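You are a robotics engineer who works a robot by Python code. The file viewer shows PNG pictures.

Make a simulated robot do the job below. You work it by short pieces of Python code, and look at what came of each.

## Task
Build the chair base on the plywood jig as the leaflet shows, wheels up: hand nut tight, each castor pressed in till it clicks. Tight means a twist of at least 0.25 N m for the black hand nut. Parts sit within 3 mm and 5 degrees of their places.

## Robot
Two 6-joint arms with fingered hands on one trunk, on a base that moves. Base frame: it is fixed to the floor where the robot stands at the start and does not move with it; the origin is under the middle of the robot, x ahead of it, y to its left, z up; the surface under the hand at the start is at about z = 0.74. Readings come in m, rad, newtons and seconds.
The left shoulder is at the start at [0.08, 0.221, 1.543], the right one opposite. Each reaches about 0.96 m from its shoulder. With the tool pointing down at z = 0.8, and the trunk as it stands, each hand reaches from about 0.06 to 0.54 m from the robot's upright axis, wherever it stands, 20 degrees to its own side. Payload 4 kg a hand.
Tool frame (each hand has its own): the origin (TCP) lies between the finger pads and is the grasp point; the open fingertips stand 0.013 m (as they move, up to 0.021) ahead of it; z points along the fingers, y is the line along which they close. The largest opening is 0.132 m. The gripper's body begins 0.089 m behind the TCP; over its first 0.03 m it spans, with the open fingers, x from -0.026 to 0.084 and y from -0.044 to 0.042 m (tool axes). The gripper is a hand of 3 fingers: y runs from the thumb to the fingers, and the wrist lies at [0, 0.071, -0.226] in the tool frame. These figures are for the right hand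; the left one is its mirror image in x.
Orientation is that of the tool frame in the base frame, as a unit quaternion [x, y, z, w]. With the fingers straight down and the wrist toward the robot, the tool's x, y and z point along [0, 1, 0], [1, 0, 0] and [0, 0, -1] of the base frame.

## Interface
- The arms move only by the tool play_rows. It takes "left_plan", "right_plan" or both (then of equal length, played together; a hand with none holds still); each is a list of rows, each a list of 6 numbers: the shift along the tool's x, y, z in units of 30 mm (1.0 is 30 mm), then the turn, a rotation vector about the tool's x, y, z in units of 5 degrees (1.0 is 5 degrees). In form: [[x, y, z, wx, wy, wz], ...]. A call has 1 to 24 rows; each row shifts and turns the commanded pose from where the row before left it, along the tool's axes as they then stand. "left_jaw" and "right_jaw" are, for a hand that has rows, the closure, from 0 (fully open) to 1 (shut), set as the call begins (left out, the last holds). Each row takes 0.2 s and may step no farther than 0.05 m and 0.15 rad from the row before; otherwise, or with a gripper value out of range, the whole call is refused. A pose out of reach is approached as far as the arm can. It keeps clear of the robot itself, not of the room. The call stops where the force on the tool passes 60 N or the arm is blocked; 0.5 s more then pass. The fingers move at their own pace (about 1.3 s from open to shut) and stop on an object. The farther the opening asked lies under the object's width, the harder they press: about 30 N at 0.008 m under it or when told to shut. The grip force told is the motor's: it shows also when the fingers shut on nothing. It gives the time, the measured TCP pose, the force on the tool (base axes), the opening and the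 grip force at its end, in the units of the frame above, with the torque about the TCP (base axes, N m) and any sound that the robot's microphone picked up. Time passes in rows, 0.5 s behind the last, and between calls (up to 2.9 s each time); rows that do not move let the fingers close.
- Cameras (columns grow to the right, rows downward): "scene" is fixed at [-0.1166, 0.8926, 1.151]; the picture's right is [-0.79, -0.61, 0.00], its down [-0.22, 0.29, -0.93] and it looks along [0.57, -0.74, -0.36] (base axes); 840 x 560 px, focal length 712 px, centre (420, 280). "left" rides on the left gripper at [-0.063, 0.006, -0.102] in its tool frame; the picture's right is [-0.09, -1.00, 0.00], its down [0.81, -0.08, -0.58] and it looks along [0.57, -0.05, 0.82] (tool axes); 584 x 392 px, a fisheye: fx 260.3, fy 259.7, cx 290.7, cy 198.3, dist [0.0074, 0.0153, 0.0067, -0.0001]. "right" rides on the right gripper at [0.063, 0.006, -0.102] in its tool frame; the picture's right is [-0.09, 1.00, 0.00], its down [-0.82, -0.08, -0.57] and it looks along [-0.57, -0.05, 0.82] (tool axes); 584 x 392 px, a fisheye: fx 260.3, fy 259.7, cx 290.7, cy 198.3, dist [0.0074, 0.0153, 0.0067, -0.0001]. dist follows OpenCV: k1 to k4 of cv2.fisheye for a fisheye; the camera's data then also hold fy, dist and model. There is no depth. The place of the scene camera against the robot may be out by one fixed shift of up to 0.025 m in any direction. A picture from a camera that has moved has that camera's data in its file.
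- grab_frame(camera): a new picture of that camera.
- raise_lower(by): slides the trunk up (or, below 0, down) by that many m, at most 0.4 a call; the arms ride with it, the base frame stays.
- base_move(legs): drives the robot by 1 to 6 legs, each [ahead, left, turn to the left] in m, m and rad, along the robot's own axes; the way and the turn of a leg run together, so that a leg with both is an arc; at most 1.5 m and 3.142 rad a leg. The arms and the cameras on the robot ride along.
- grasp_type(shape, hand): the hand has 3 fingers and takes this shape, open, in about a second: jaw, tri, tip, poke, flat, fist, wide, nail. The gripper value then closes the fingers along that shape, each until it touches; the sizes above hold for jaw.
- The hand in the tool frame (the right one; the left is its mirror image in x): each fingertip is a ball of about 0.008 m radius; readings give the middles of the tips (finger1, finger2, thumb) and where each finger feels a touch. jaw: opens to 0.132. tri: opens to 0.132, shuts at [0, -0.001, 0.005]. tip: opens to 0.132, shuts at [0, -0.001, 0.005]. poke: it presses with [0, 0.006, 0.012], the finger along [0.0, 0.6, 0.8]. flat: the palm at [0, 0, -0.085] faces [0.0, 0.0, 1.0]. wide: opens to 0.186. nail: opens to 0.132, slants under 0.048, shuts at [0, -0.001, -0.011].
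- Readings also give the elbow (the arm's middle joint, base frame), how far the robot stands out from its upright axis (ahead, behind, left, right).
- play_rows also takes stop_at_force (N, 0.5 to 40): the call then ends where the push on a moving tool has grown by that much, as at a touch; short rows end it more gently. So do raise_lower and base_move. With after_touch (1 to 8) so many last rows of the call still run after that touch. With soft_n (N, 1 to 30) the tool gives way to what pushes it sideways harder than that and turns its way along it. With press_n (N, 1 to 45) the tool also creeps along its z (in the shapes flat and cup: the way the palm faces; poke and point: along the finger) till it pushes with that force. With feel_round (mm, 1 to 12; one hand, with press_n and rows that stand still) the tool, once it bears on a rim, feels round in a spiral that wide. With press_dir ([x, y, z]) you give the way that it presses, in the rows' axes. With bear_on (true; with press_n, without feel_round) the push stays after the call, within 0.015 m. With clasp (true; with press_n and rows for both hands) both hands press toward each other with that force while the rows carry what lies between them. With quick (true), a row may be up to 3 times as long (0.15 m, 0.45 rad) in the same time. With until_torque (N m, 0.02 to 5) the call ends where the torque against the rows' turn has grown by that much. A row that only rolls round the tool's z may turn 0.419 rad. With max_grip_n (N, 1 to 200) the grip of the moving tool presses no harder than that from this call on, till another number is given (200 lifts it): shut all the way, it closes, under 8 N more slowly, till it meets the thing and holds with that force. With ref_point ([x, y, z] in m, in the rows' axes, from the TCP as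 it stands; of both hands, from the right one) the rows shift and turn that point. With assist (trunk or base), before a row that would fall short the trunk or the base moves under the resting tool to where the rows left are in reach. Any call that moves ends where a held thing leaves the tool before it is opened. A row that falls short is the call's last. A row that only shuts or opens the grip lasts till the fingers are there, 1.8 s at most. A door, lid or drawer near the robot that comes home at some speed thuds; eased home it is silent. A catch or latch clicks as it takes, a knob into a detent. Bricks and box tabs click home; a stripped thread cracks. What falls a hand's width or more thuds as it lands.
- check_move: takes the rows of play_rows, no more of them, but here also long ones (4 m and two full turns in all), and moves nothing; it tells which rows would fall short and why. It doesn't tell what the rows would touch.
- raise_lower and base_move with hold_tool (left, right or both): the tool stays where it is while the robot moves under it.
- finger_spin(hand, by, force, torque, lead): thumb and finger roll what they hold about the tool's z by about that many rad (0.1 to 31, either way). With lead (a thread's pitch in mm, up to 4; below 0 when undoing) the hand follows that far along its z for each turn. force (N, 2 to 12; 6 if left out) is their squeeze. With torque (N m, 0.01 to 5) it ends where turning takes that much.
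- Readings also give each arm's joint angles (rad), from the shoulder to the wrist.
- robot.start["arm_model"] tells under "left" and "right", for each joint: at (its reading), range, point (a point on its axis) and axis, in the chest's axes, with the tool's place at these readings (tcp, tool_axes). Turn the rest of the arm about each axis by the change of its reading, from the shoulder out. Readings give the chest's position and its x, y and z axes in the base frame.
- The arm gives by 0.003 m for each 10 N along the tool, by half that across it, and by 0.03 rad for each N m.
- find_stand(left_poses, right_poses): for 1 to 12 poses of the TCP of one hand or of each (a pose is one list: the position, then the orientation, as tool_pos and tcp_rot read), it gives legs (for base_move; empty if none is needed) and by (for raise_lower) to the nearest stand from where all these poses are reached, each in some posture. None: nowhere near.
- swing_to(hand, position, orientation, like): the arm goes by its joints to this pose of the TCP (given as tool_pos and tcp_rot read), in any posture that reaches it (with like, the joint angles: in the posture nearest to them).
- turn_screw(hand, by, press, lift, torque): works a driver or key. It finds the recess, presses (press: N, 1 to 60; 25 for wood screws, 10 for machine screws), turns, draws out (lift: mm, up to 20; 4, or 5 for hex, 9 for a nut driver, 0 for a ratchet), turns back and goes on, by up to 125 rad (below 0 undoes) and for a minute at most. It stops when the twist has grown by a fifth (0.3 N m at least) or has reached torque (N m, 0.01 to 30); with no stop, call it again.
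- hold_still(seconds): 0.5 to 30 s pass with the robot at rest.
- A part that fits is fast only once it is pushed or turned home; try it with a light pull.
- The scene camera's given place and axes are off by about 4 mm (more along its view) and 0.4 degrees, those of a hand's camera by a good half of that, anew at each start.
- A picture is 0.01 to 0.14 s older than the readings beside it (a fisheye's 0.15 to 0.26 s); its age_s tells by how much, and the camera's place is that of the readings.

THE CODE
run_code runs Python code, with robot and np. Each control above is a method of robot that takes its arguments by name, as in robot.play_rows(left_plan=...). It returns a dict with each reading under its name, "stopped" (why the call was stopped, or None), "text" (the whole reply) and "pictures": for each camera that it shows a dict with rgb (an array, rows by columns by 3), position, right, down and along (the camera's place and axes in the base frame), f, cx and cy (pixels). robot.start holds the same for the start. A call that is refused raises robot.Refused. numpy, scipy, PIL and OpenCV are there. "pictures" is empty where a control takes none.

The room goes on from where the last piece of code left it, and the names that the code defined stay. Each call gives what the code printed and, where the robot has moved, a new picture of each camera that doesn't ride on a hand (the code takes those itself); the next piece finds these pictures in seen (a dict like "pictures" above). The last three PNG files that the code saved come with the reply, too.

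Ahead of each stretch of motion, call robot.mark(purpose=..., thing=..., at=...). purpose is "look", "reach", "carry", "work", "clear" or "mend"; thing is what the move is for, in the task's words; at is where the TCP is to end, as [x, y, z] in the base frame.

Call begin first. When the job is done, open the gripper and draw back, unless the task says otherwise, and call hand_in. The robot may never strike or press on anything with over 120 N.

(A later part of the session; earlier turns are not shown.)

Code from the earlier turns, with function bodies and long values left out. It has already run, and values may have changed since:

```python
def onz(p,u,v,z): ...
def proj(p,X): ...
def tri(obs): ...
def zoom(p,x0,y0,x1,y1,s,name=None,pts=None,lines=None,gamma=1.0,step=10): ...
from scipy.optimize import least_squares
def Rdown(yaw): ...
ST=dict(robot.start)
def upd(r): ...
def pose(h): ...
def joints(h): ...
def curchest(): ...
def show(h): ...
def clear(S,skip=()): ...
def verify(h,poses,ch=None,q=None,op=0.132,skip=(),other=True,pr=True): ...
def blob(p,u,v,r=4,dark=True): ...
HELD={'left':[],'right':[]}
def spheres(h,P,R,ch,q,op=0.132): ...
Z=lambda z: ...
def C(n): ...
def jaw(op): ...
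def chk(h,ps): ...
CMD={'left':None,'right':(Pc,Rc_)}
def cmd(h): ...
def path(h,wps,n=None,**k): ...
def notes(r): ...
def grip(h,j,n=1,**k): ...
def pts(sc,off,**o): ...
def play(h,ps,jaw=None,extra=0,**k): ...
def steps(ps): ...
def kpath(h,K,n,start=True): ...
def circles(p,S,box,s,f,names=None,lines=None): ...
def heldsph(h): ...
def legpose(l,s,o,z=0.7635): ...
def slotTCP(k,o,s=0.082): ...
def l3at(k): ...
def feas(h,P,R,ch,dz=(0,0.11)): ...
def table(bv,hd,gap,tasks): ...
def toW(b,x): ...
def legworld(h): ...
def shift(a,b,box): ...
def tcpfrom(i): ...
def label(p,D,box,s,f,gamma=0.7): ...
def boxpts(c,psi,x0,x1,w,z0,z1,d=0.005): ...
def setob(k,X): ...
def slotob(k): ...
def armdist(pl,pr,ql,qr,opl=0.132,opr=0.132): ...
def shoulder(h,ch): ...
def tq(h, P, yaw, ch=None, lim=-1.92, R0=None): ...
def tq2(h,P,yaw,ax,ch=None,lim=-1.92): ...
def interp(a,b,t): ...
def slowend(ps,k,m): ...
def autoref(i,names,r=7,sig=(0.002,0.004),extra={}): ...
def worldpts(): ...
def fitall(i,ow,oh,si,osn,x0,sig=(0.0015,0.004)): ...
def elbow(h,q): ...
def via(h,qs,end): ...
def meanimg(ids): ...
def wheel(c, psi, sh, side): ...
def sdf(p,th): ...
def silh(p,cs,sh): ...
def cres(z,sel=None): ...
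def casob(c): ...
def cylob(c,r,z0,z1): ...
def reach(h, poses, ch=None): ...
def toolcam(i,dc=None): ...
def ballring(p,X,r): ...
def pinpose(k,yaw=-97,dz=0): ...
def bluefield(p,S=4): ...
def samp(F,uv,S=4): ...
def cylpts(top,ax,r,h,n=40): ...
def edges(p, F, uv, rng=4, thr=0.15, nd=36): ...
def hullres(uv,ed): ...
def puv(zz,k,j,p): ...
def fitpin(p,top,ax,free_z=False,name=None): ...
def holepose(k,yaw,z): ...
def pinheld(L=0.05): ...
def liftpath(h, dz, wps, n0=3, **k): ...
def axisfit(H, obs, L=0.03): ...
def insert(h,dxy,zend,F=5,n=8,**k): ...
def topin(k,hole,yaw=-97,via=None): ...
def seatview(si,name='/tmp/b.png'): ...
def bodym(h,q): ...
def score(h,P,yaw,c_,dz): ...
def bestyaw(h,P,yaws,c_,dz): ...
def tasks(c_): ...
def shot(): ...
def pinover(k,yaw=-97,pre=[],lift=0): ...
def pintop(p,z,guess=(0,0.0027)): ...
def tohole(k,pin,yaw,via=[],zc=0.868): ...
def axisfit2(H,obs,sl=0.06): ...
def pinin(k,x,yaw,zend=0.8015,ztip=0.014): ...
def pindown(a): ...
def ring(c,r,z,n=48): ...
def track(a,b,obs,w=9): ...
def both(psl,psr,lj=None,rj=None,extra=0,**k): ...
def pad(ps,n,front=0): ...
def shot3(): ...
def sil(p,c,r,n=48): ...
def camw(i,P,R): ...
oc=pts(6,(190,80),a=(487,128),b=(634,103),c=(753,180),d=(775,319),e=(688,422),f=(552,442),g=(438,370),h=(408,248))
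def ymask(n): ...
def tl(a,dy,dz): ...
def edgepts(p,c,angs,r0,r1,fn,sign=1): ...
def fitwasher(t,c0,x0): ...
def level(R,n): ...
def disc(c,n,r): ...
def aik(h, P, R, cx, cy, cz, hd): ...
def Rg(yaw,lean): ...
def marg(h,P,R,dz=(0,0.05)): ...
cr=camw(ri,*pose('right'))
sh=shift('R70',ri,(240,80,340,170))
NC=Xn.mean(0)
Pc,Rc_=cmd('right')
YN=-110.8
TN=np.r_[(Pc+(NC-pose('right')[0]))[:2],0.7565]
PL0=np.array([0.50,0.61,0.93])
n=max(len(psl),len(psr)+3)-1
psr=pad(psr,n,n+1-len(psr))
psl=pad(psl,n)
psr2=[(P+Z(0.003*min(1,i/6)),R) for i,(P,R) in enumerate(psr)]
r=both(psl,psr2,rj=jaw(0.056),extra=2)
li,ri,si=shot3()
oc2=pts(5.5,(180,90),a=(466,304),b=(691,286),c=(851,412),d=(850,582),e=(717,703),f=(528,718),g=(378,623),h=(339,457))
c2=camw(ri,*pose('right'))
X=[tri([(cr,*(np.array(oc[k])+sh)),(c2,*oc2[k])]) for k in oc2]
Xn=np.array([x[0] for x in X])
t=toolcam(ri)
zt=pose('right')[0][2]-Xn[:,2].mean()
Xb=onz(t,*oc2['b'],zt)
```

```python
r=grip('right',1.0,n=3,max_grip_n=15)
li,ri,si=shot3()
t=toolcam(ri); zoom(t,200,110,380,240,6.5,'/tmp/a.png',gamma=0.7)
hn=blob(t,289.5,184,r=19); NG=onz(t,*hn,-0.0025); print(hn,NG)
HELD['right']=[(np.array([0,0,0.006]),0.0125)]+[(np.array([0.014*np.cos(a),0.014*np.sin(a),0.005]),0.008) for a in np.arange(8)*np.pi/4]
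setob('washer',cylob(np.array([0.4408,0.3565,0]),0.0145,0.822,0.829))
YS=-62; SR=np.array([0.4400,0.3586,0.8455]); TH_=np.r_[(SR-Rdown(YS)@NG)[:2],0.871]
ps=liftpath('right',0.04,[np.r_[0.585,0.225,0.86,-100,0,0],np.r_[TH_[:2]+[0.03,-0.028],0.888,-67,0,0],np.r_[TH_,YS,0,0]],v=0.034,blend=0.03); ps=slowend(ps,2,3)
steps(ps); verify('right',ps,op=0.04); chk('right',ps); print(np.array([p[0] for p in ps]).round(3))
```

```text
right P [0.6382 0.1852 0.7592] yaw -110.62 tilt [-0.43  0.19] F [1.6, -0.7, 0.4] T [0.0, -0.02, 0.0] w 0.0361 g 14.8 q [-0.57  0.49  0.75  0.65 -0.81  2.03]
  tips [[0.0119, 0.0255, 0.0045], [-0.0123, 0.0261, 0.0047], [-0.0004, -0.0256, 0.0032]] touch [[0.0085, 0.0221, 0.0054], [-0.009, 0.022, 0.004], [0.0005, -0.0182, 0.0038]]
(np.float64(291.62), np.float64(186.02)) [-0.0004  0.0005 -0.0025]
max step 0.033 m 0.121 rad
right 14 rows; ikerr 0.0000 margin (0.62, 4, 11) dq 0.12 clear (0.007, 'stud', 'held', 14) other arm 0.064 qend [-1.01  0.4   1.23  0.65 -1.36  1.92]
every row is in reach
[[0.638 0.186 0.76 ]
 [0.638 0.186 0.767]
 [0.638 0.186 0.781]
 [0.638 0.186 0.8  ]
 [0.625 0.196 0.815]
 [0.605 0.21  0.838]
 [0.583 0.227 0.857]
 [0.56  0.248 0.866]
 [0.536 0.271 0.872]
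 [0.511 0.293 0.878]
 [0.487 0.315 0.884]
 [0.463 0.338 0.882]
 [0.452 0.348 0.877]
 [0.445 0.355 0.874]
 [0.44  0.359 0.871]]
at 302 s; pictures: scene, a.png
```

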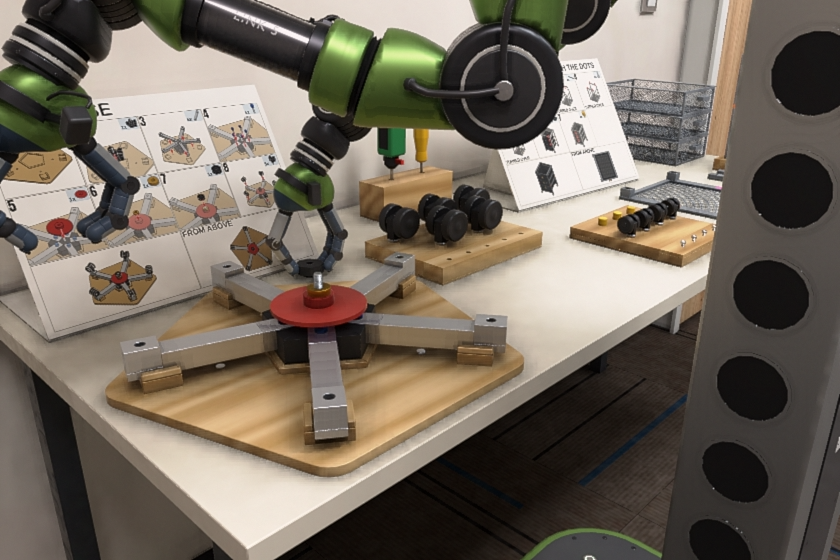

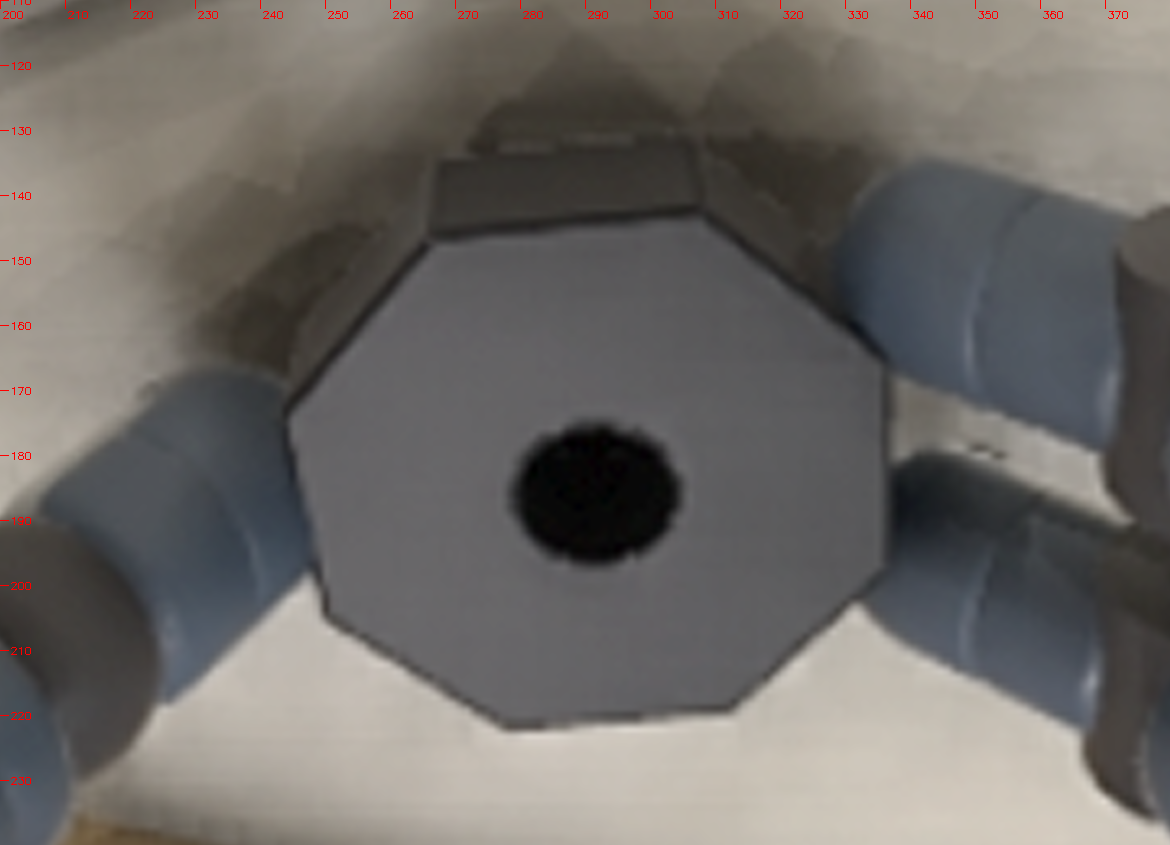

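```python
d=armdist([pose('left')]*len(ps),ps,joints('left'),joints('right'),0.06,0.045); assert d>0.05
robot.mark(purpose='carry',thing='black hand nut',at=[float(TH_[0]),float(TH_[1]),0.86])
r=play('right',ps,extra=2); print(r['right_fingertips'],r.get('right_touch'))
li,ri,si=shot3()
zoom(toolcam(ri),200,80,380,240,6.5,'/tmp/a.png',gamma=0.7); zoom(C(si),280,230,355,305,14,'/tmp/b.png',gamma=0.7)
label(C(li),{k:v for k,v in worldpts().items() if k[0] in 'St' or k in('stud',)},(0,0,584,392),2,'/tmp/c.png',gamma=0.9)
```

```text
arms (0.066, 'fore3', 'palm', 14)
right P [0.4386 0.3589 0.8691] yaw -61.98 tilt [-0.5   0.11] F [-0.5, 0.7, -1.2] T [-0.01, 0.03, 0.02] w 0.036 g 15.2 q [-1.02  0.39  1.24  0.64 -1.36  1.93]
  meas-cmd mm [-1.5 -0.3 -1.9] deg [ 0.02 -0.5   0.11]
  joint err mrad [-3.7  2.2 -7.4 -5.  -0.3  4.2] last moves [-57.  19. -61.   9.  25. -38.]
[[0.0119, 0.0255, 0.0045], [-0.0123, 0.0261, 0.0047], [-0.0004, -0.0256, 0.0032]] [[0.0073, 0.0221, 0.0052], [-0.0089, 0.0209, 0.0053], [0.0003, -0.0187, 0.0042]]
at 306 s; pictures: scene, a.png, b.png, c.png
```

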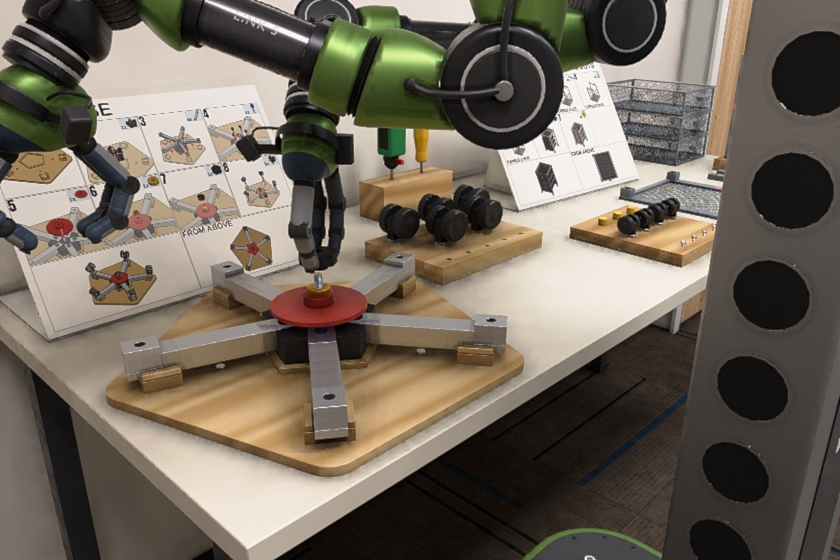

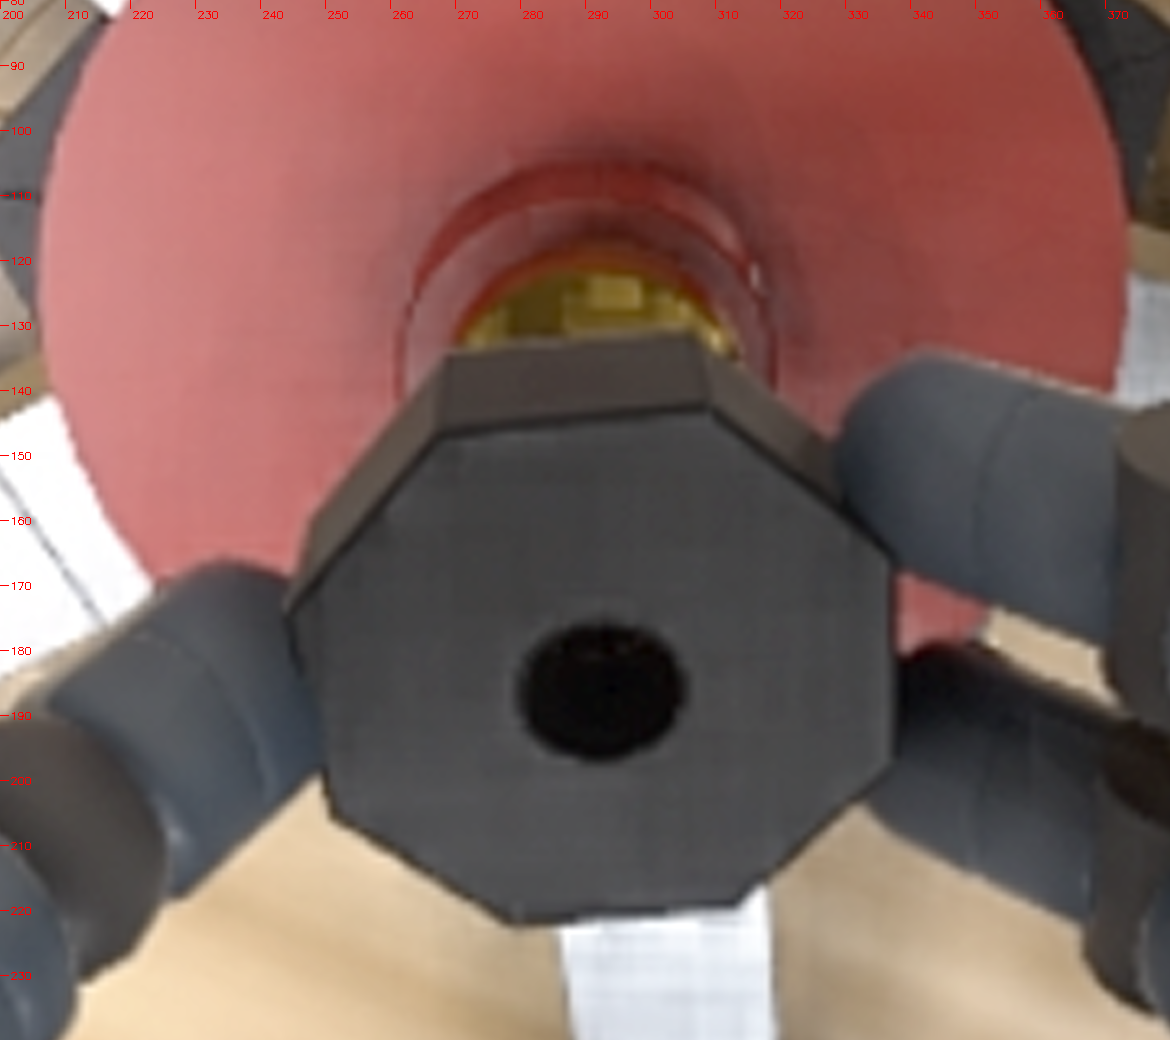

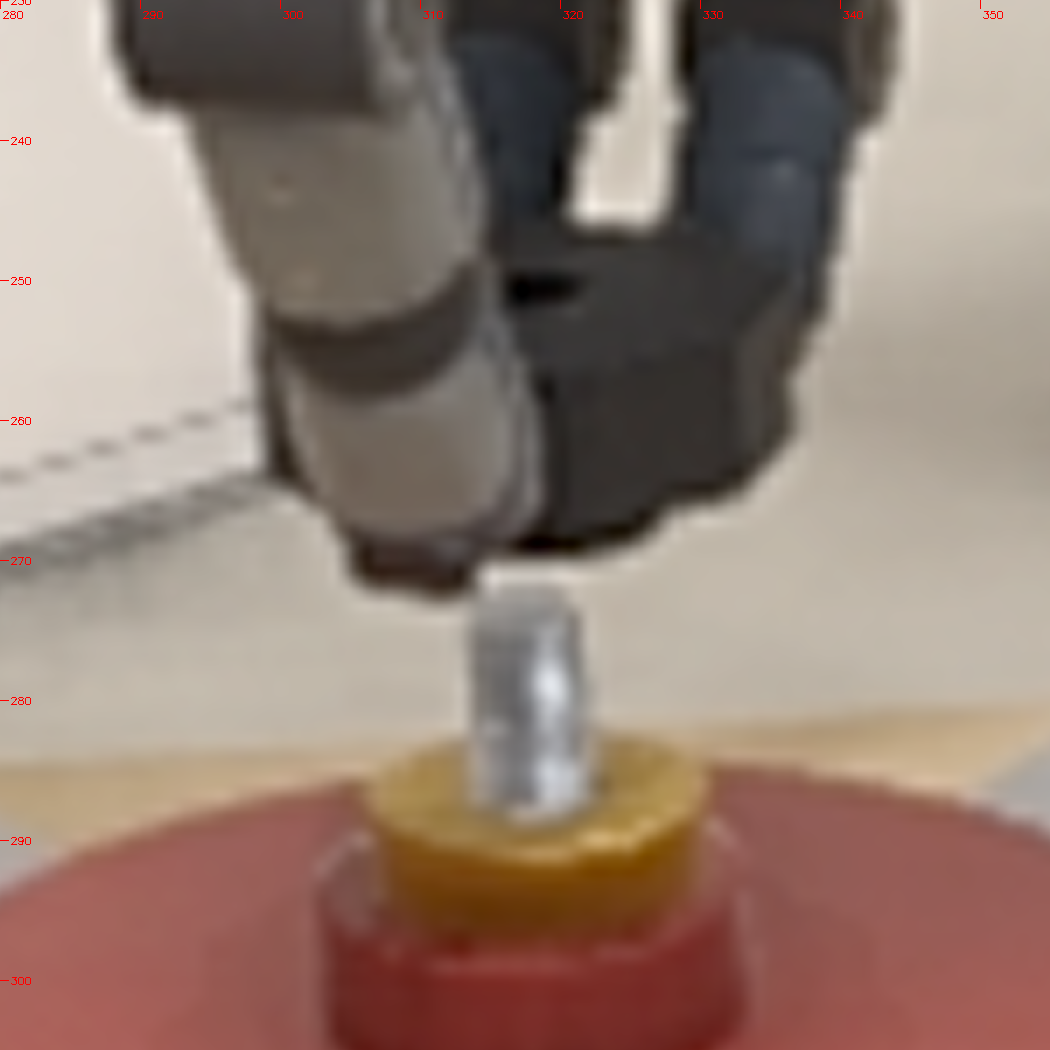

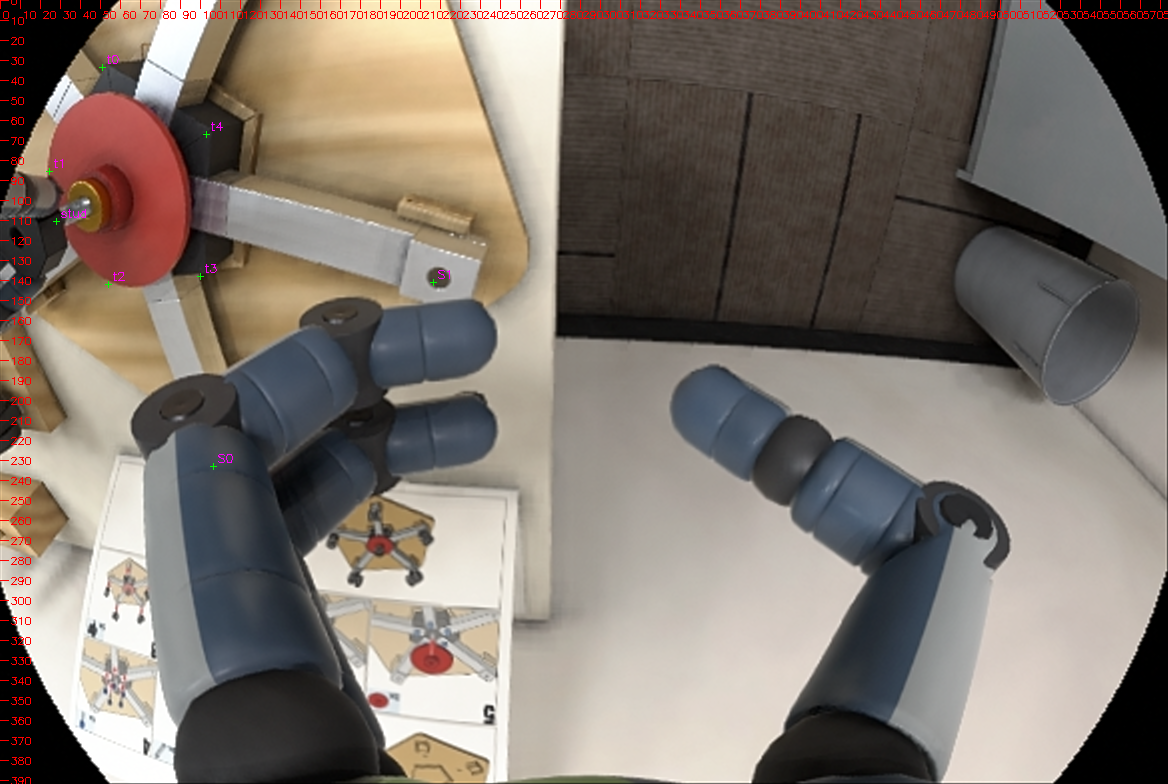

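```python
P,R=pose('right'); c2=camw(ri,P,R)
hn=blob(c2,292.5,186.3,r=19); NG=onz(toolcam(ri),*hn,-0.0025); nb=P+R@(NG+[0,0,0.021]); print('nut bottom',nb.round(4),NG)
bp=np.array([onz(c2,*u,0.8185) for u in((260.6,137),(319.4,135),(290,110.6),(268,119.7),(311,118))])
f=least_squares(lambda c:np.linalg.norm(bp[:,:2]-c,axis=1)-0.0182,[0.44,0.358]); print('boss',f.x.round(4),f.fun.round(4))
pp=np.array([onz(c2,*u,0.8075) for u in((206,125),(373.7,118),(216,82.5),(361,80),(223,169),(371.6,140))])
f2=least_squares(lambda c:np.linalg.norm(pp[:,:2]-c[:2],axis=1)-c[2],[0.44,0.358,0.057]); print('plate',f2.x.round(4),f2.fun.round(4))
print('offset',(nb[:2]-f.x).round(4),'along scene-left',(nb[:2]-f.x)@[0.69,0.72])
off=np.array([0.4408,0.3566,0.849])-np.r_[f.x,0.8455]
oct_=lambda z:np.array([P+off+R@np.array([NG[0]+0.0218*np.cos(a),NG[1]+0.0218*np.sin(a),z]) for a in np.radians(22.5+45*np.arange(9))])
zoom(C(si),290,238,345,290,18,'/tmp/b.png',gamma=0.6,lines=[oct_(-0.0025),oct_(0.0125),ring([0.4408,0.3566],0.0042,0.849)],step=5)
zoom(c2,240,95,345,160,11,'/tmp/a.png',gamma=0.7,lines=[ring(f.x,0.0182,0.8185),ring(f.x,0.0145,0.8255)])
```

```text
nut bottom [0.4384 0.3577 0.8506] [-0.0006  0.0008 -0.0025]
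boss [0.4395 0.359 ] [ 0.0002  0.0001 -0.0002  0.      0.0002]
plate [0.4411 0.3598 0.0566] [-0.0002 -0.      0.0003 -0.0002 -0.      0.0002]
offset [-0.0011 -0.0013] along scene-left -0.001706697026084396
at 306 s; pictures: b.png, a.png
```

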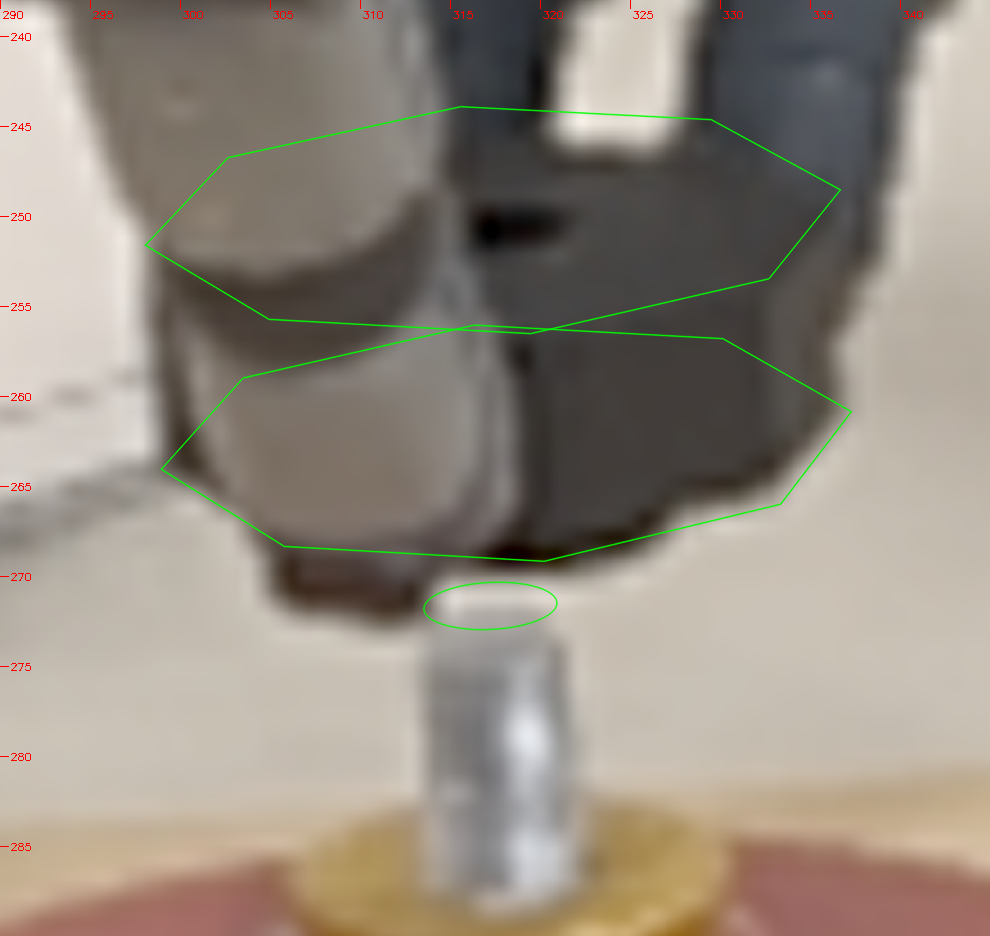

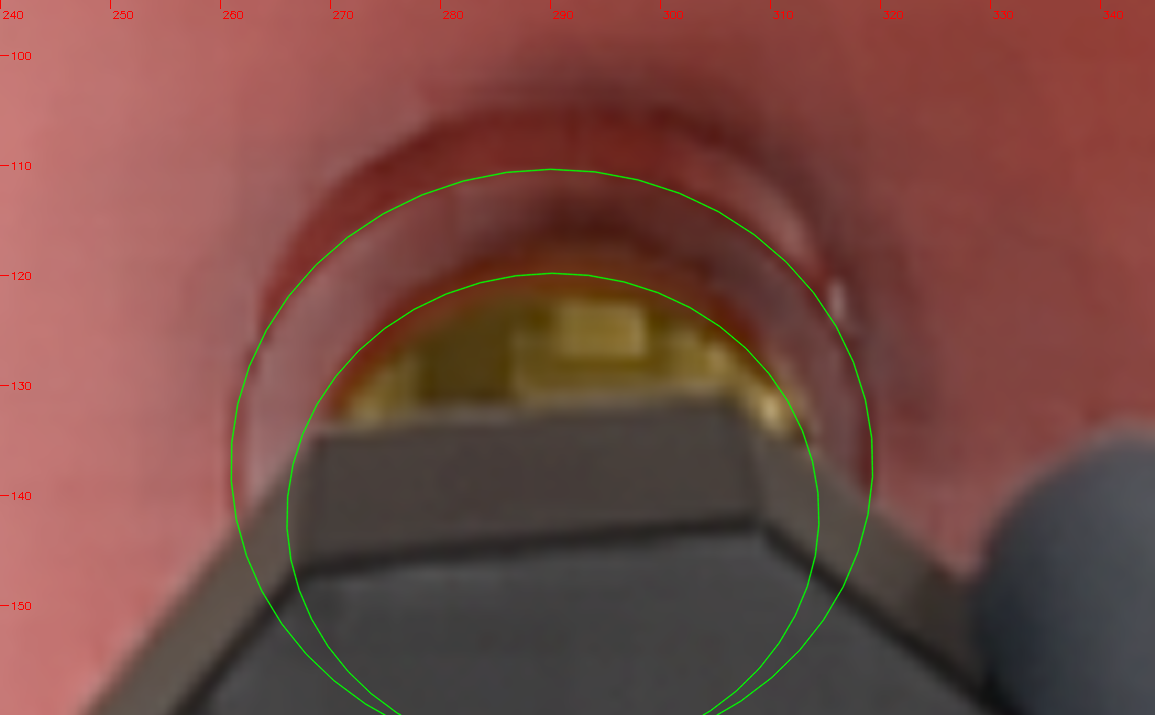

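```python
r=insert('right',np.array([0.0009,0.0009]),0.856,F=3.5,n=7)
r=upd(robot.hold_still(seconds=0.5)); print(r.get('right_mean force'),r['right_torque'])
li,ri,si=shot3()
zoom(toolcam(ri),200,80,380,240,6.5,'/tmp/a.png',gamma=0.7); zoom(C(si),280,230,355,305,14,'/tmp/b.png',gamma=0.7)
```

```text
STOPPED stopped in row 7 (right hand): the force on the tool changed by as much as was asked; the commanded pose now lies on the row's line, as far along as the tool got
  >> stopped in row 7 (right hand): the force on the tool changed by as much as was asked; the commanded pose now lies on the row's line, as far along as the tool got
right P [0.441  0.3591 0.8622] yaw -62.09 tilt [-0.53  0.22] F [0.3, -0.4, -1.2] T [0.03, -0.02, -0.01] w 0.036 g 15.1 q [-1.01  0.39  1.21  0.65 -1.35  1.91]
  touch [[0.0085, 0.021, 0.0047], [-0.0087, 0.0214, 0.005], [0.0005, -0.02, 0.0045]]
[0.57, -0.54, -0.63] [-0.04, -0.03, 0.01]
at 308 s; pictures: scene, a.png, b.png
```

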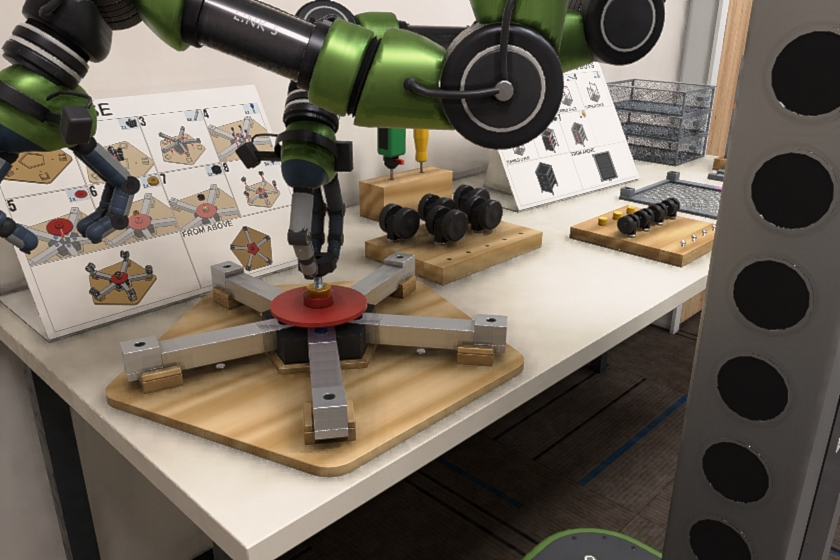

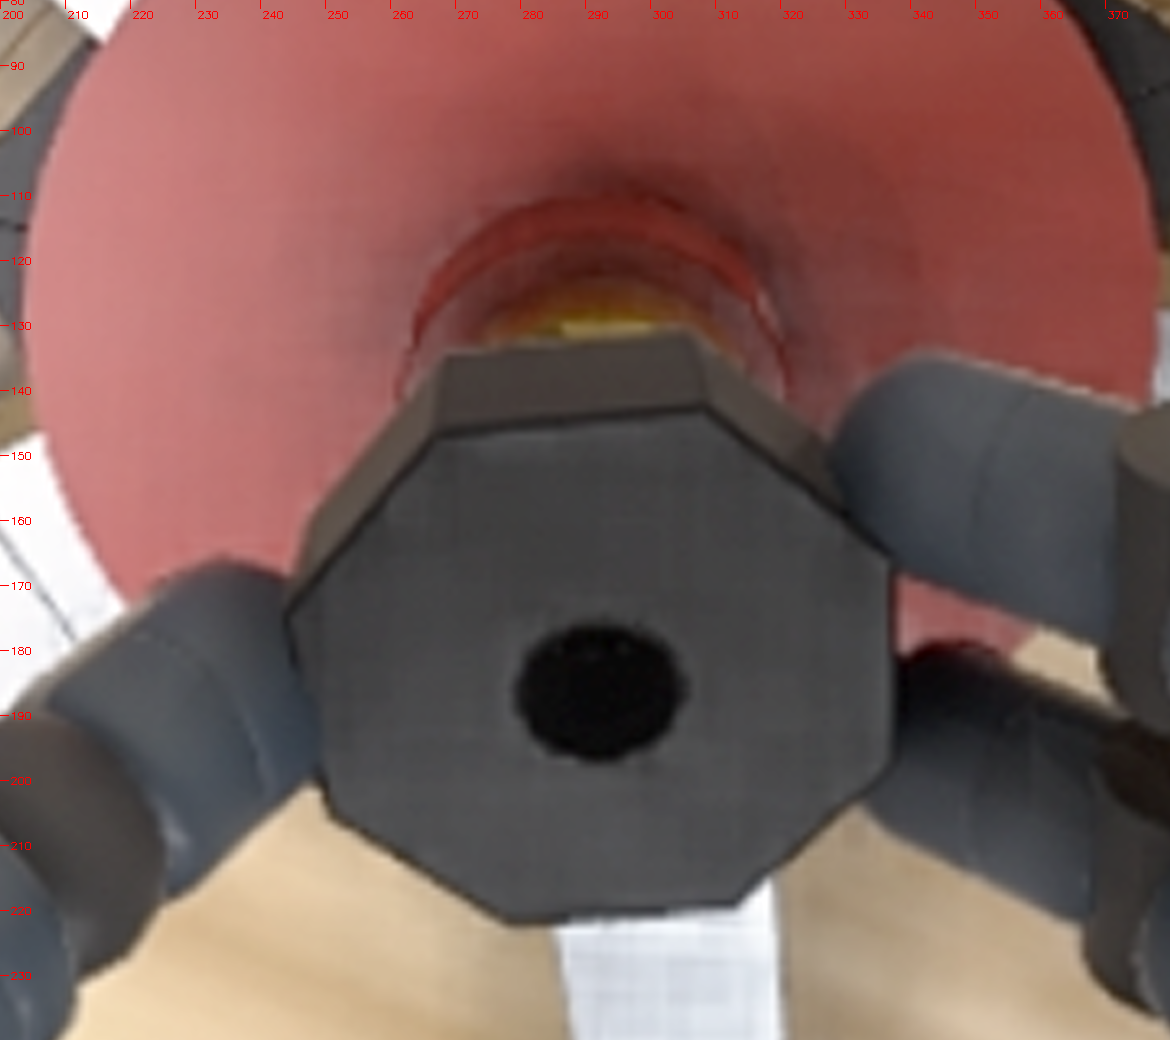

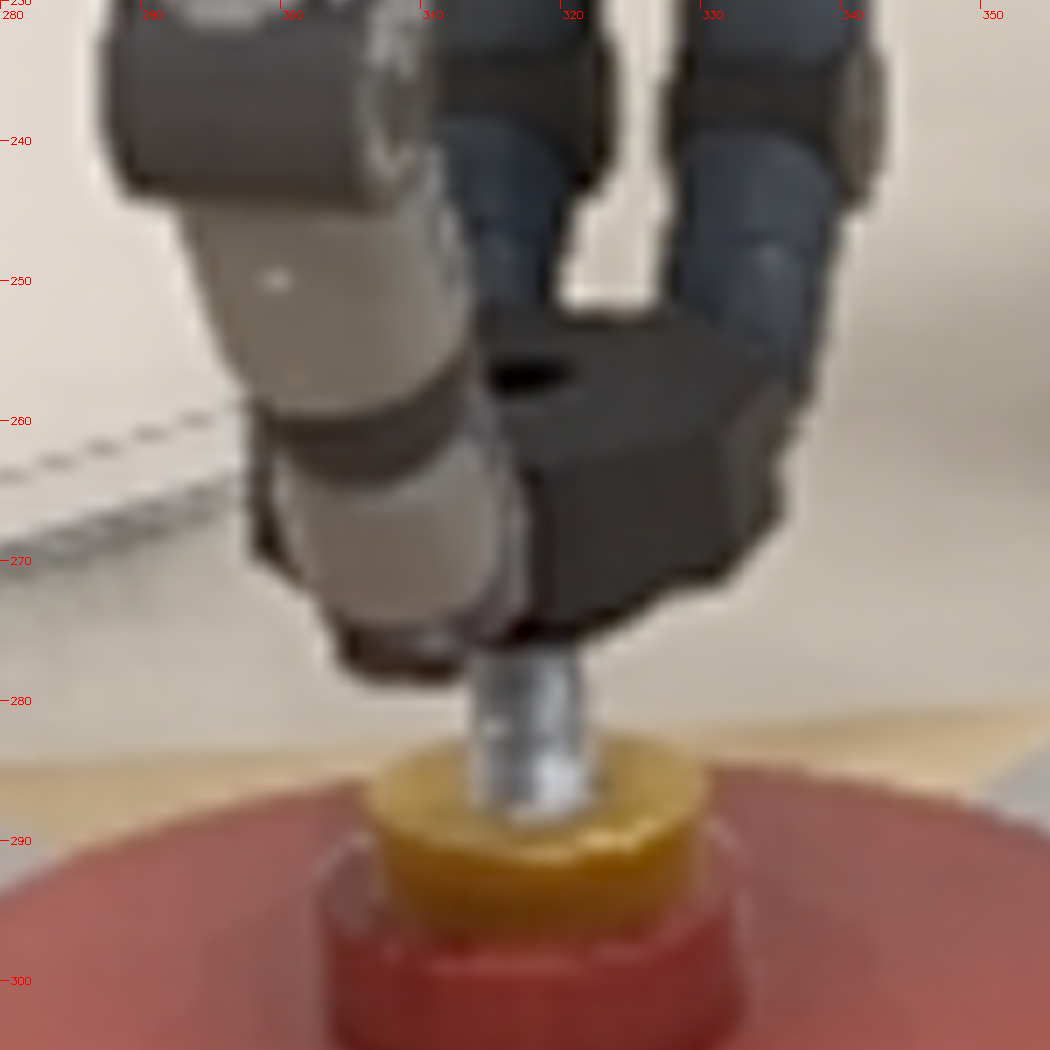

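```python
robot.mark(purpose='work',thing='black hand nut',at=[0.441,0.359,0.845])
r=upd(robot.play_rows(right_plan=[[0]*6]*3,press_n=4)); CMD['right']=None; notes(r); show('right')
rows=[[0,0,0,0,0,a] for a in(0.8,1.5,1.5,1.5,0.7)]
print(robot.check_move(right_plan=rows)['text'].split('\n')[0])
r=upd(robot.play_rows(right_plan=rows+[[0]*6],press_n=4,until_torque=0.15,ref_point=[float(NG[0]),float(NG[1]),0.0])); CMD['right']=None; print(r['stopped']); notes(r); show('right'); print(r.get('right_touch'))
li,ri,si=shot3()
zoom(toolcam(ri),200,80,380,240,6.5,'/tmp/a.png',gamma=0.7); zoom(C(si),280,230,355,305,14,'/tmp/b.png',gamma=0.7)
```

```text
right P [0.4404 0.3589 0.859 ] yaw -62.09 tilt [-0.61  0.08] F [1.0, -1.5, 0.1] T [-0.03, -0.02, -0.02] w 0.036 g 14.9 q [-1.01  0.4   1.19  0.65 -1.34  1.9 ]
every row is in reach
None
right P [0.4421 0.3584 0.851 ] yaw -91.83 tilt [-0.46 -0.11] F [1.6, -3.1, 4.9] T [-0.12, -0.04, 0.04] w 0.0361 g 15.0 q [-1.06  0.31  1.3   0.42 -1.05  2.44]
[[0.0085, 0.0215, 0.0045], [-0.0088, 0.0199, 0.0051], [0.0001, -0.019, 0.0048]]
at 311 s; pictures: scene, a.png, b.png
```

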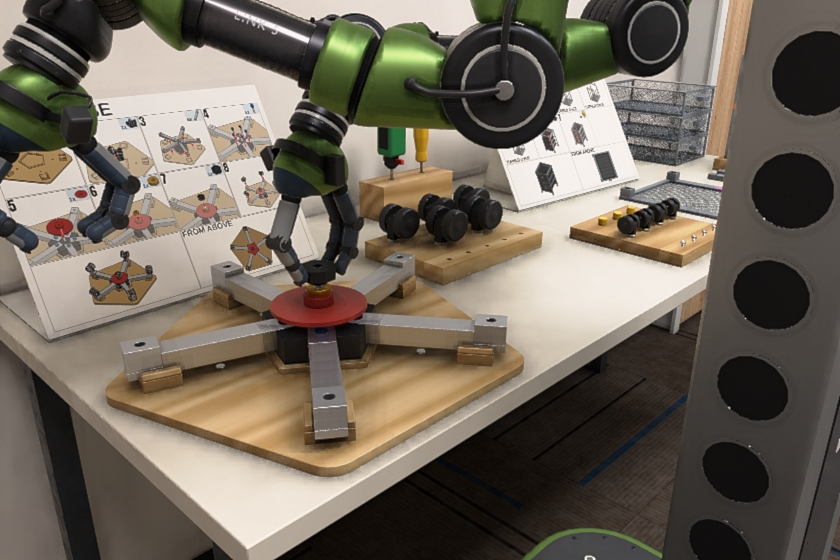

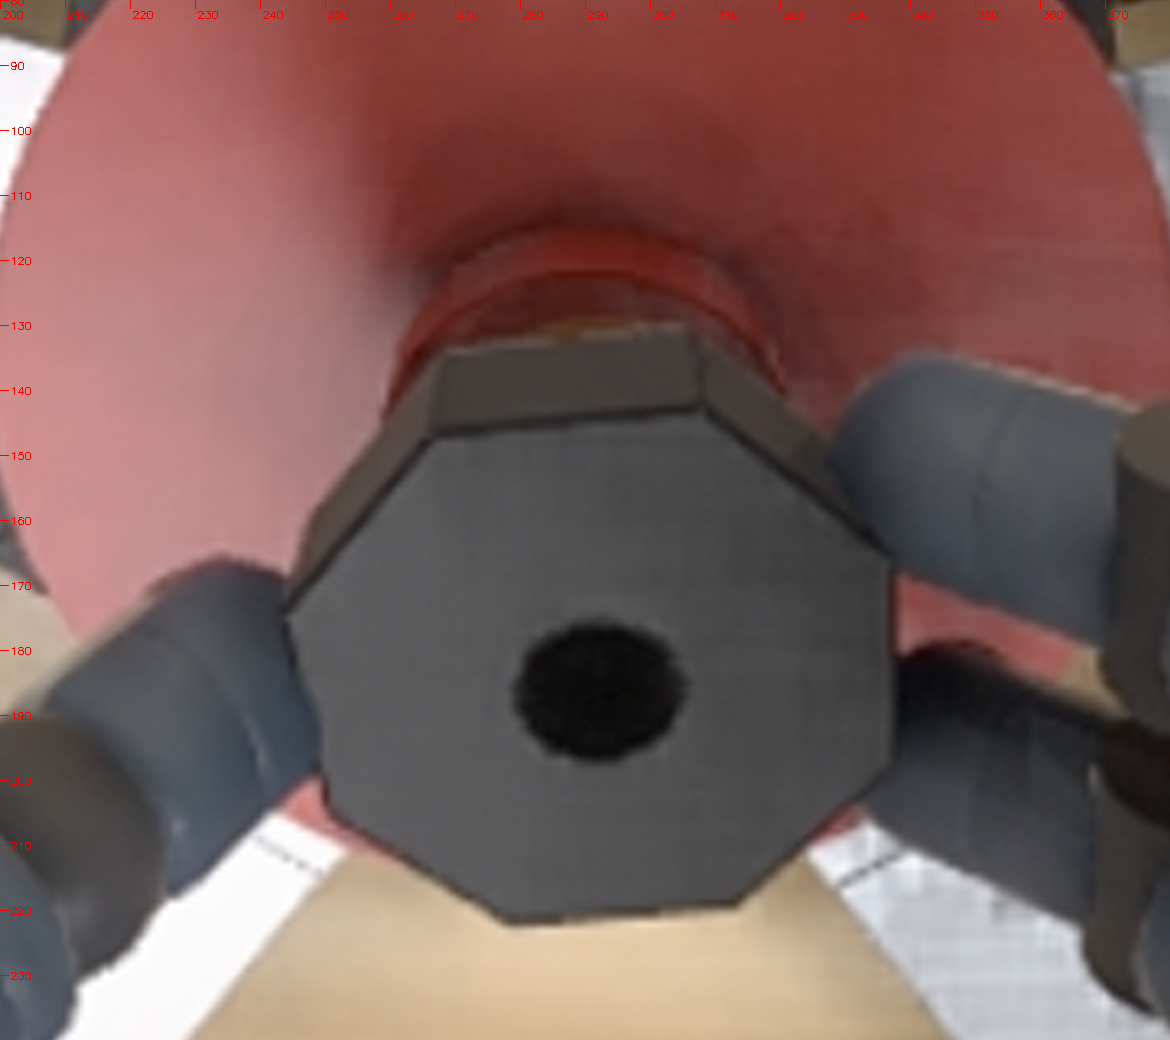

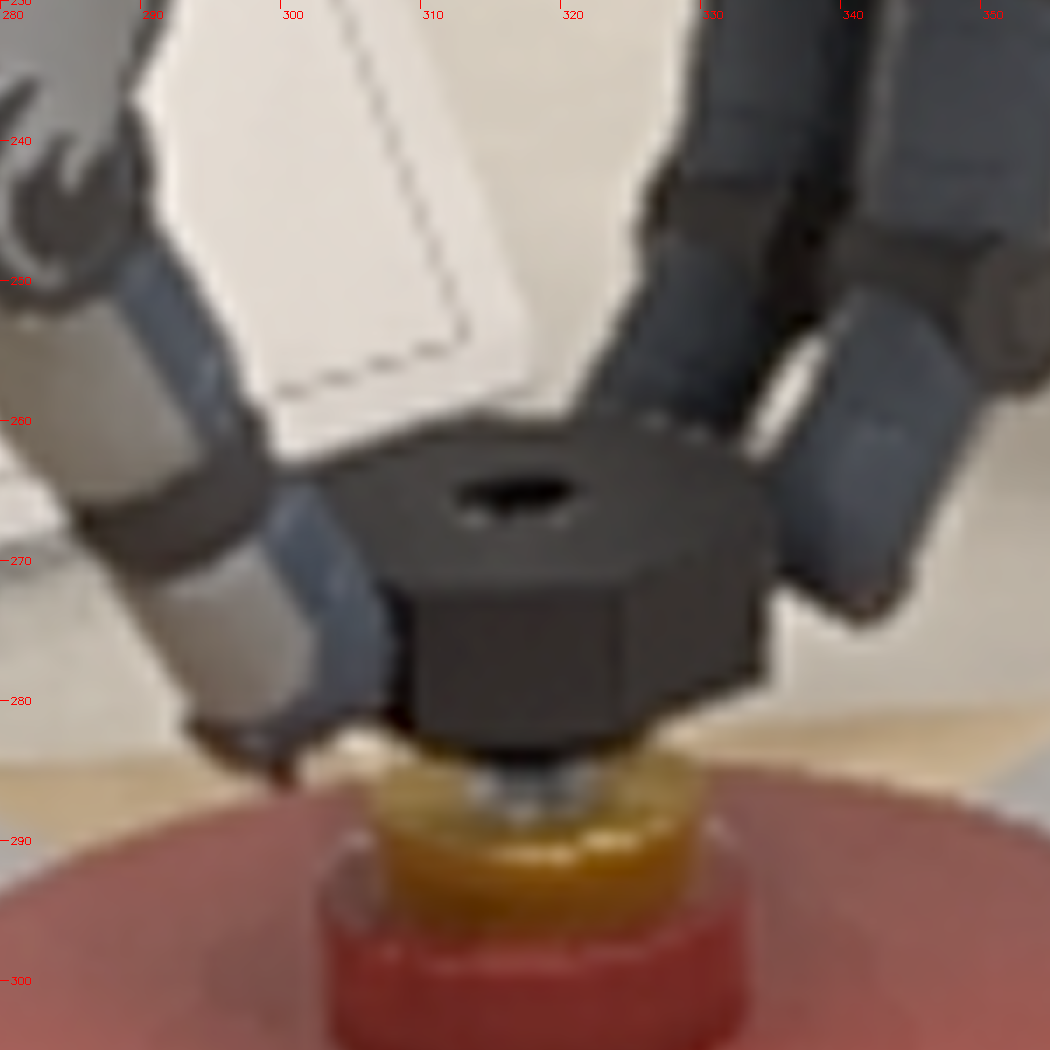

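```python
z0=pose('right')[0][2]; s0=si
r=upd(robot.finger_spin(hand='right',by=9.4,force=6,torque=0.36,lead=2.0)); CMD['right']=None; print(r['stopped']); notes(r); show('right'); print(r['right_fingertips'],r.get('right_touch'))
li,ri,si=shot3()
zoom(toolcam(ri),200,80,380,240,6.5,'/tmp/a.png',gamma=0.7); zoom(C(si),280,230,355,305,14,'/tmp/b.png',gamma=0.7)
```

```text
None
  >> fingers rolled: 8.378
  >> strokes: 8
right P [0.441  0.3586 0.8481] yaw -91.60 tilt [0.46 0.11] F [0.0, -0.3, 0.2] T [-0.01, 0.03, -0.01] w 0.0481 g 0.1 q [-1.05  0.3   1.3   0.45 -1.04  2.41]
[[0.0124, 0.0315, 0.0057], [-0.0124, 0.0319, 0.0045], [0.0001, -0.0336, 0.0041]] None
at 375 s; pictures: scene, a.png, b.png
```

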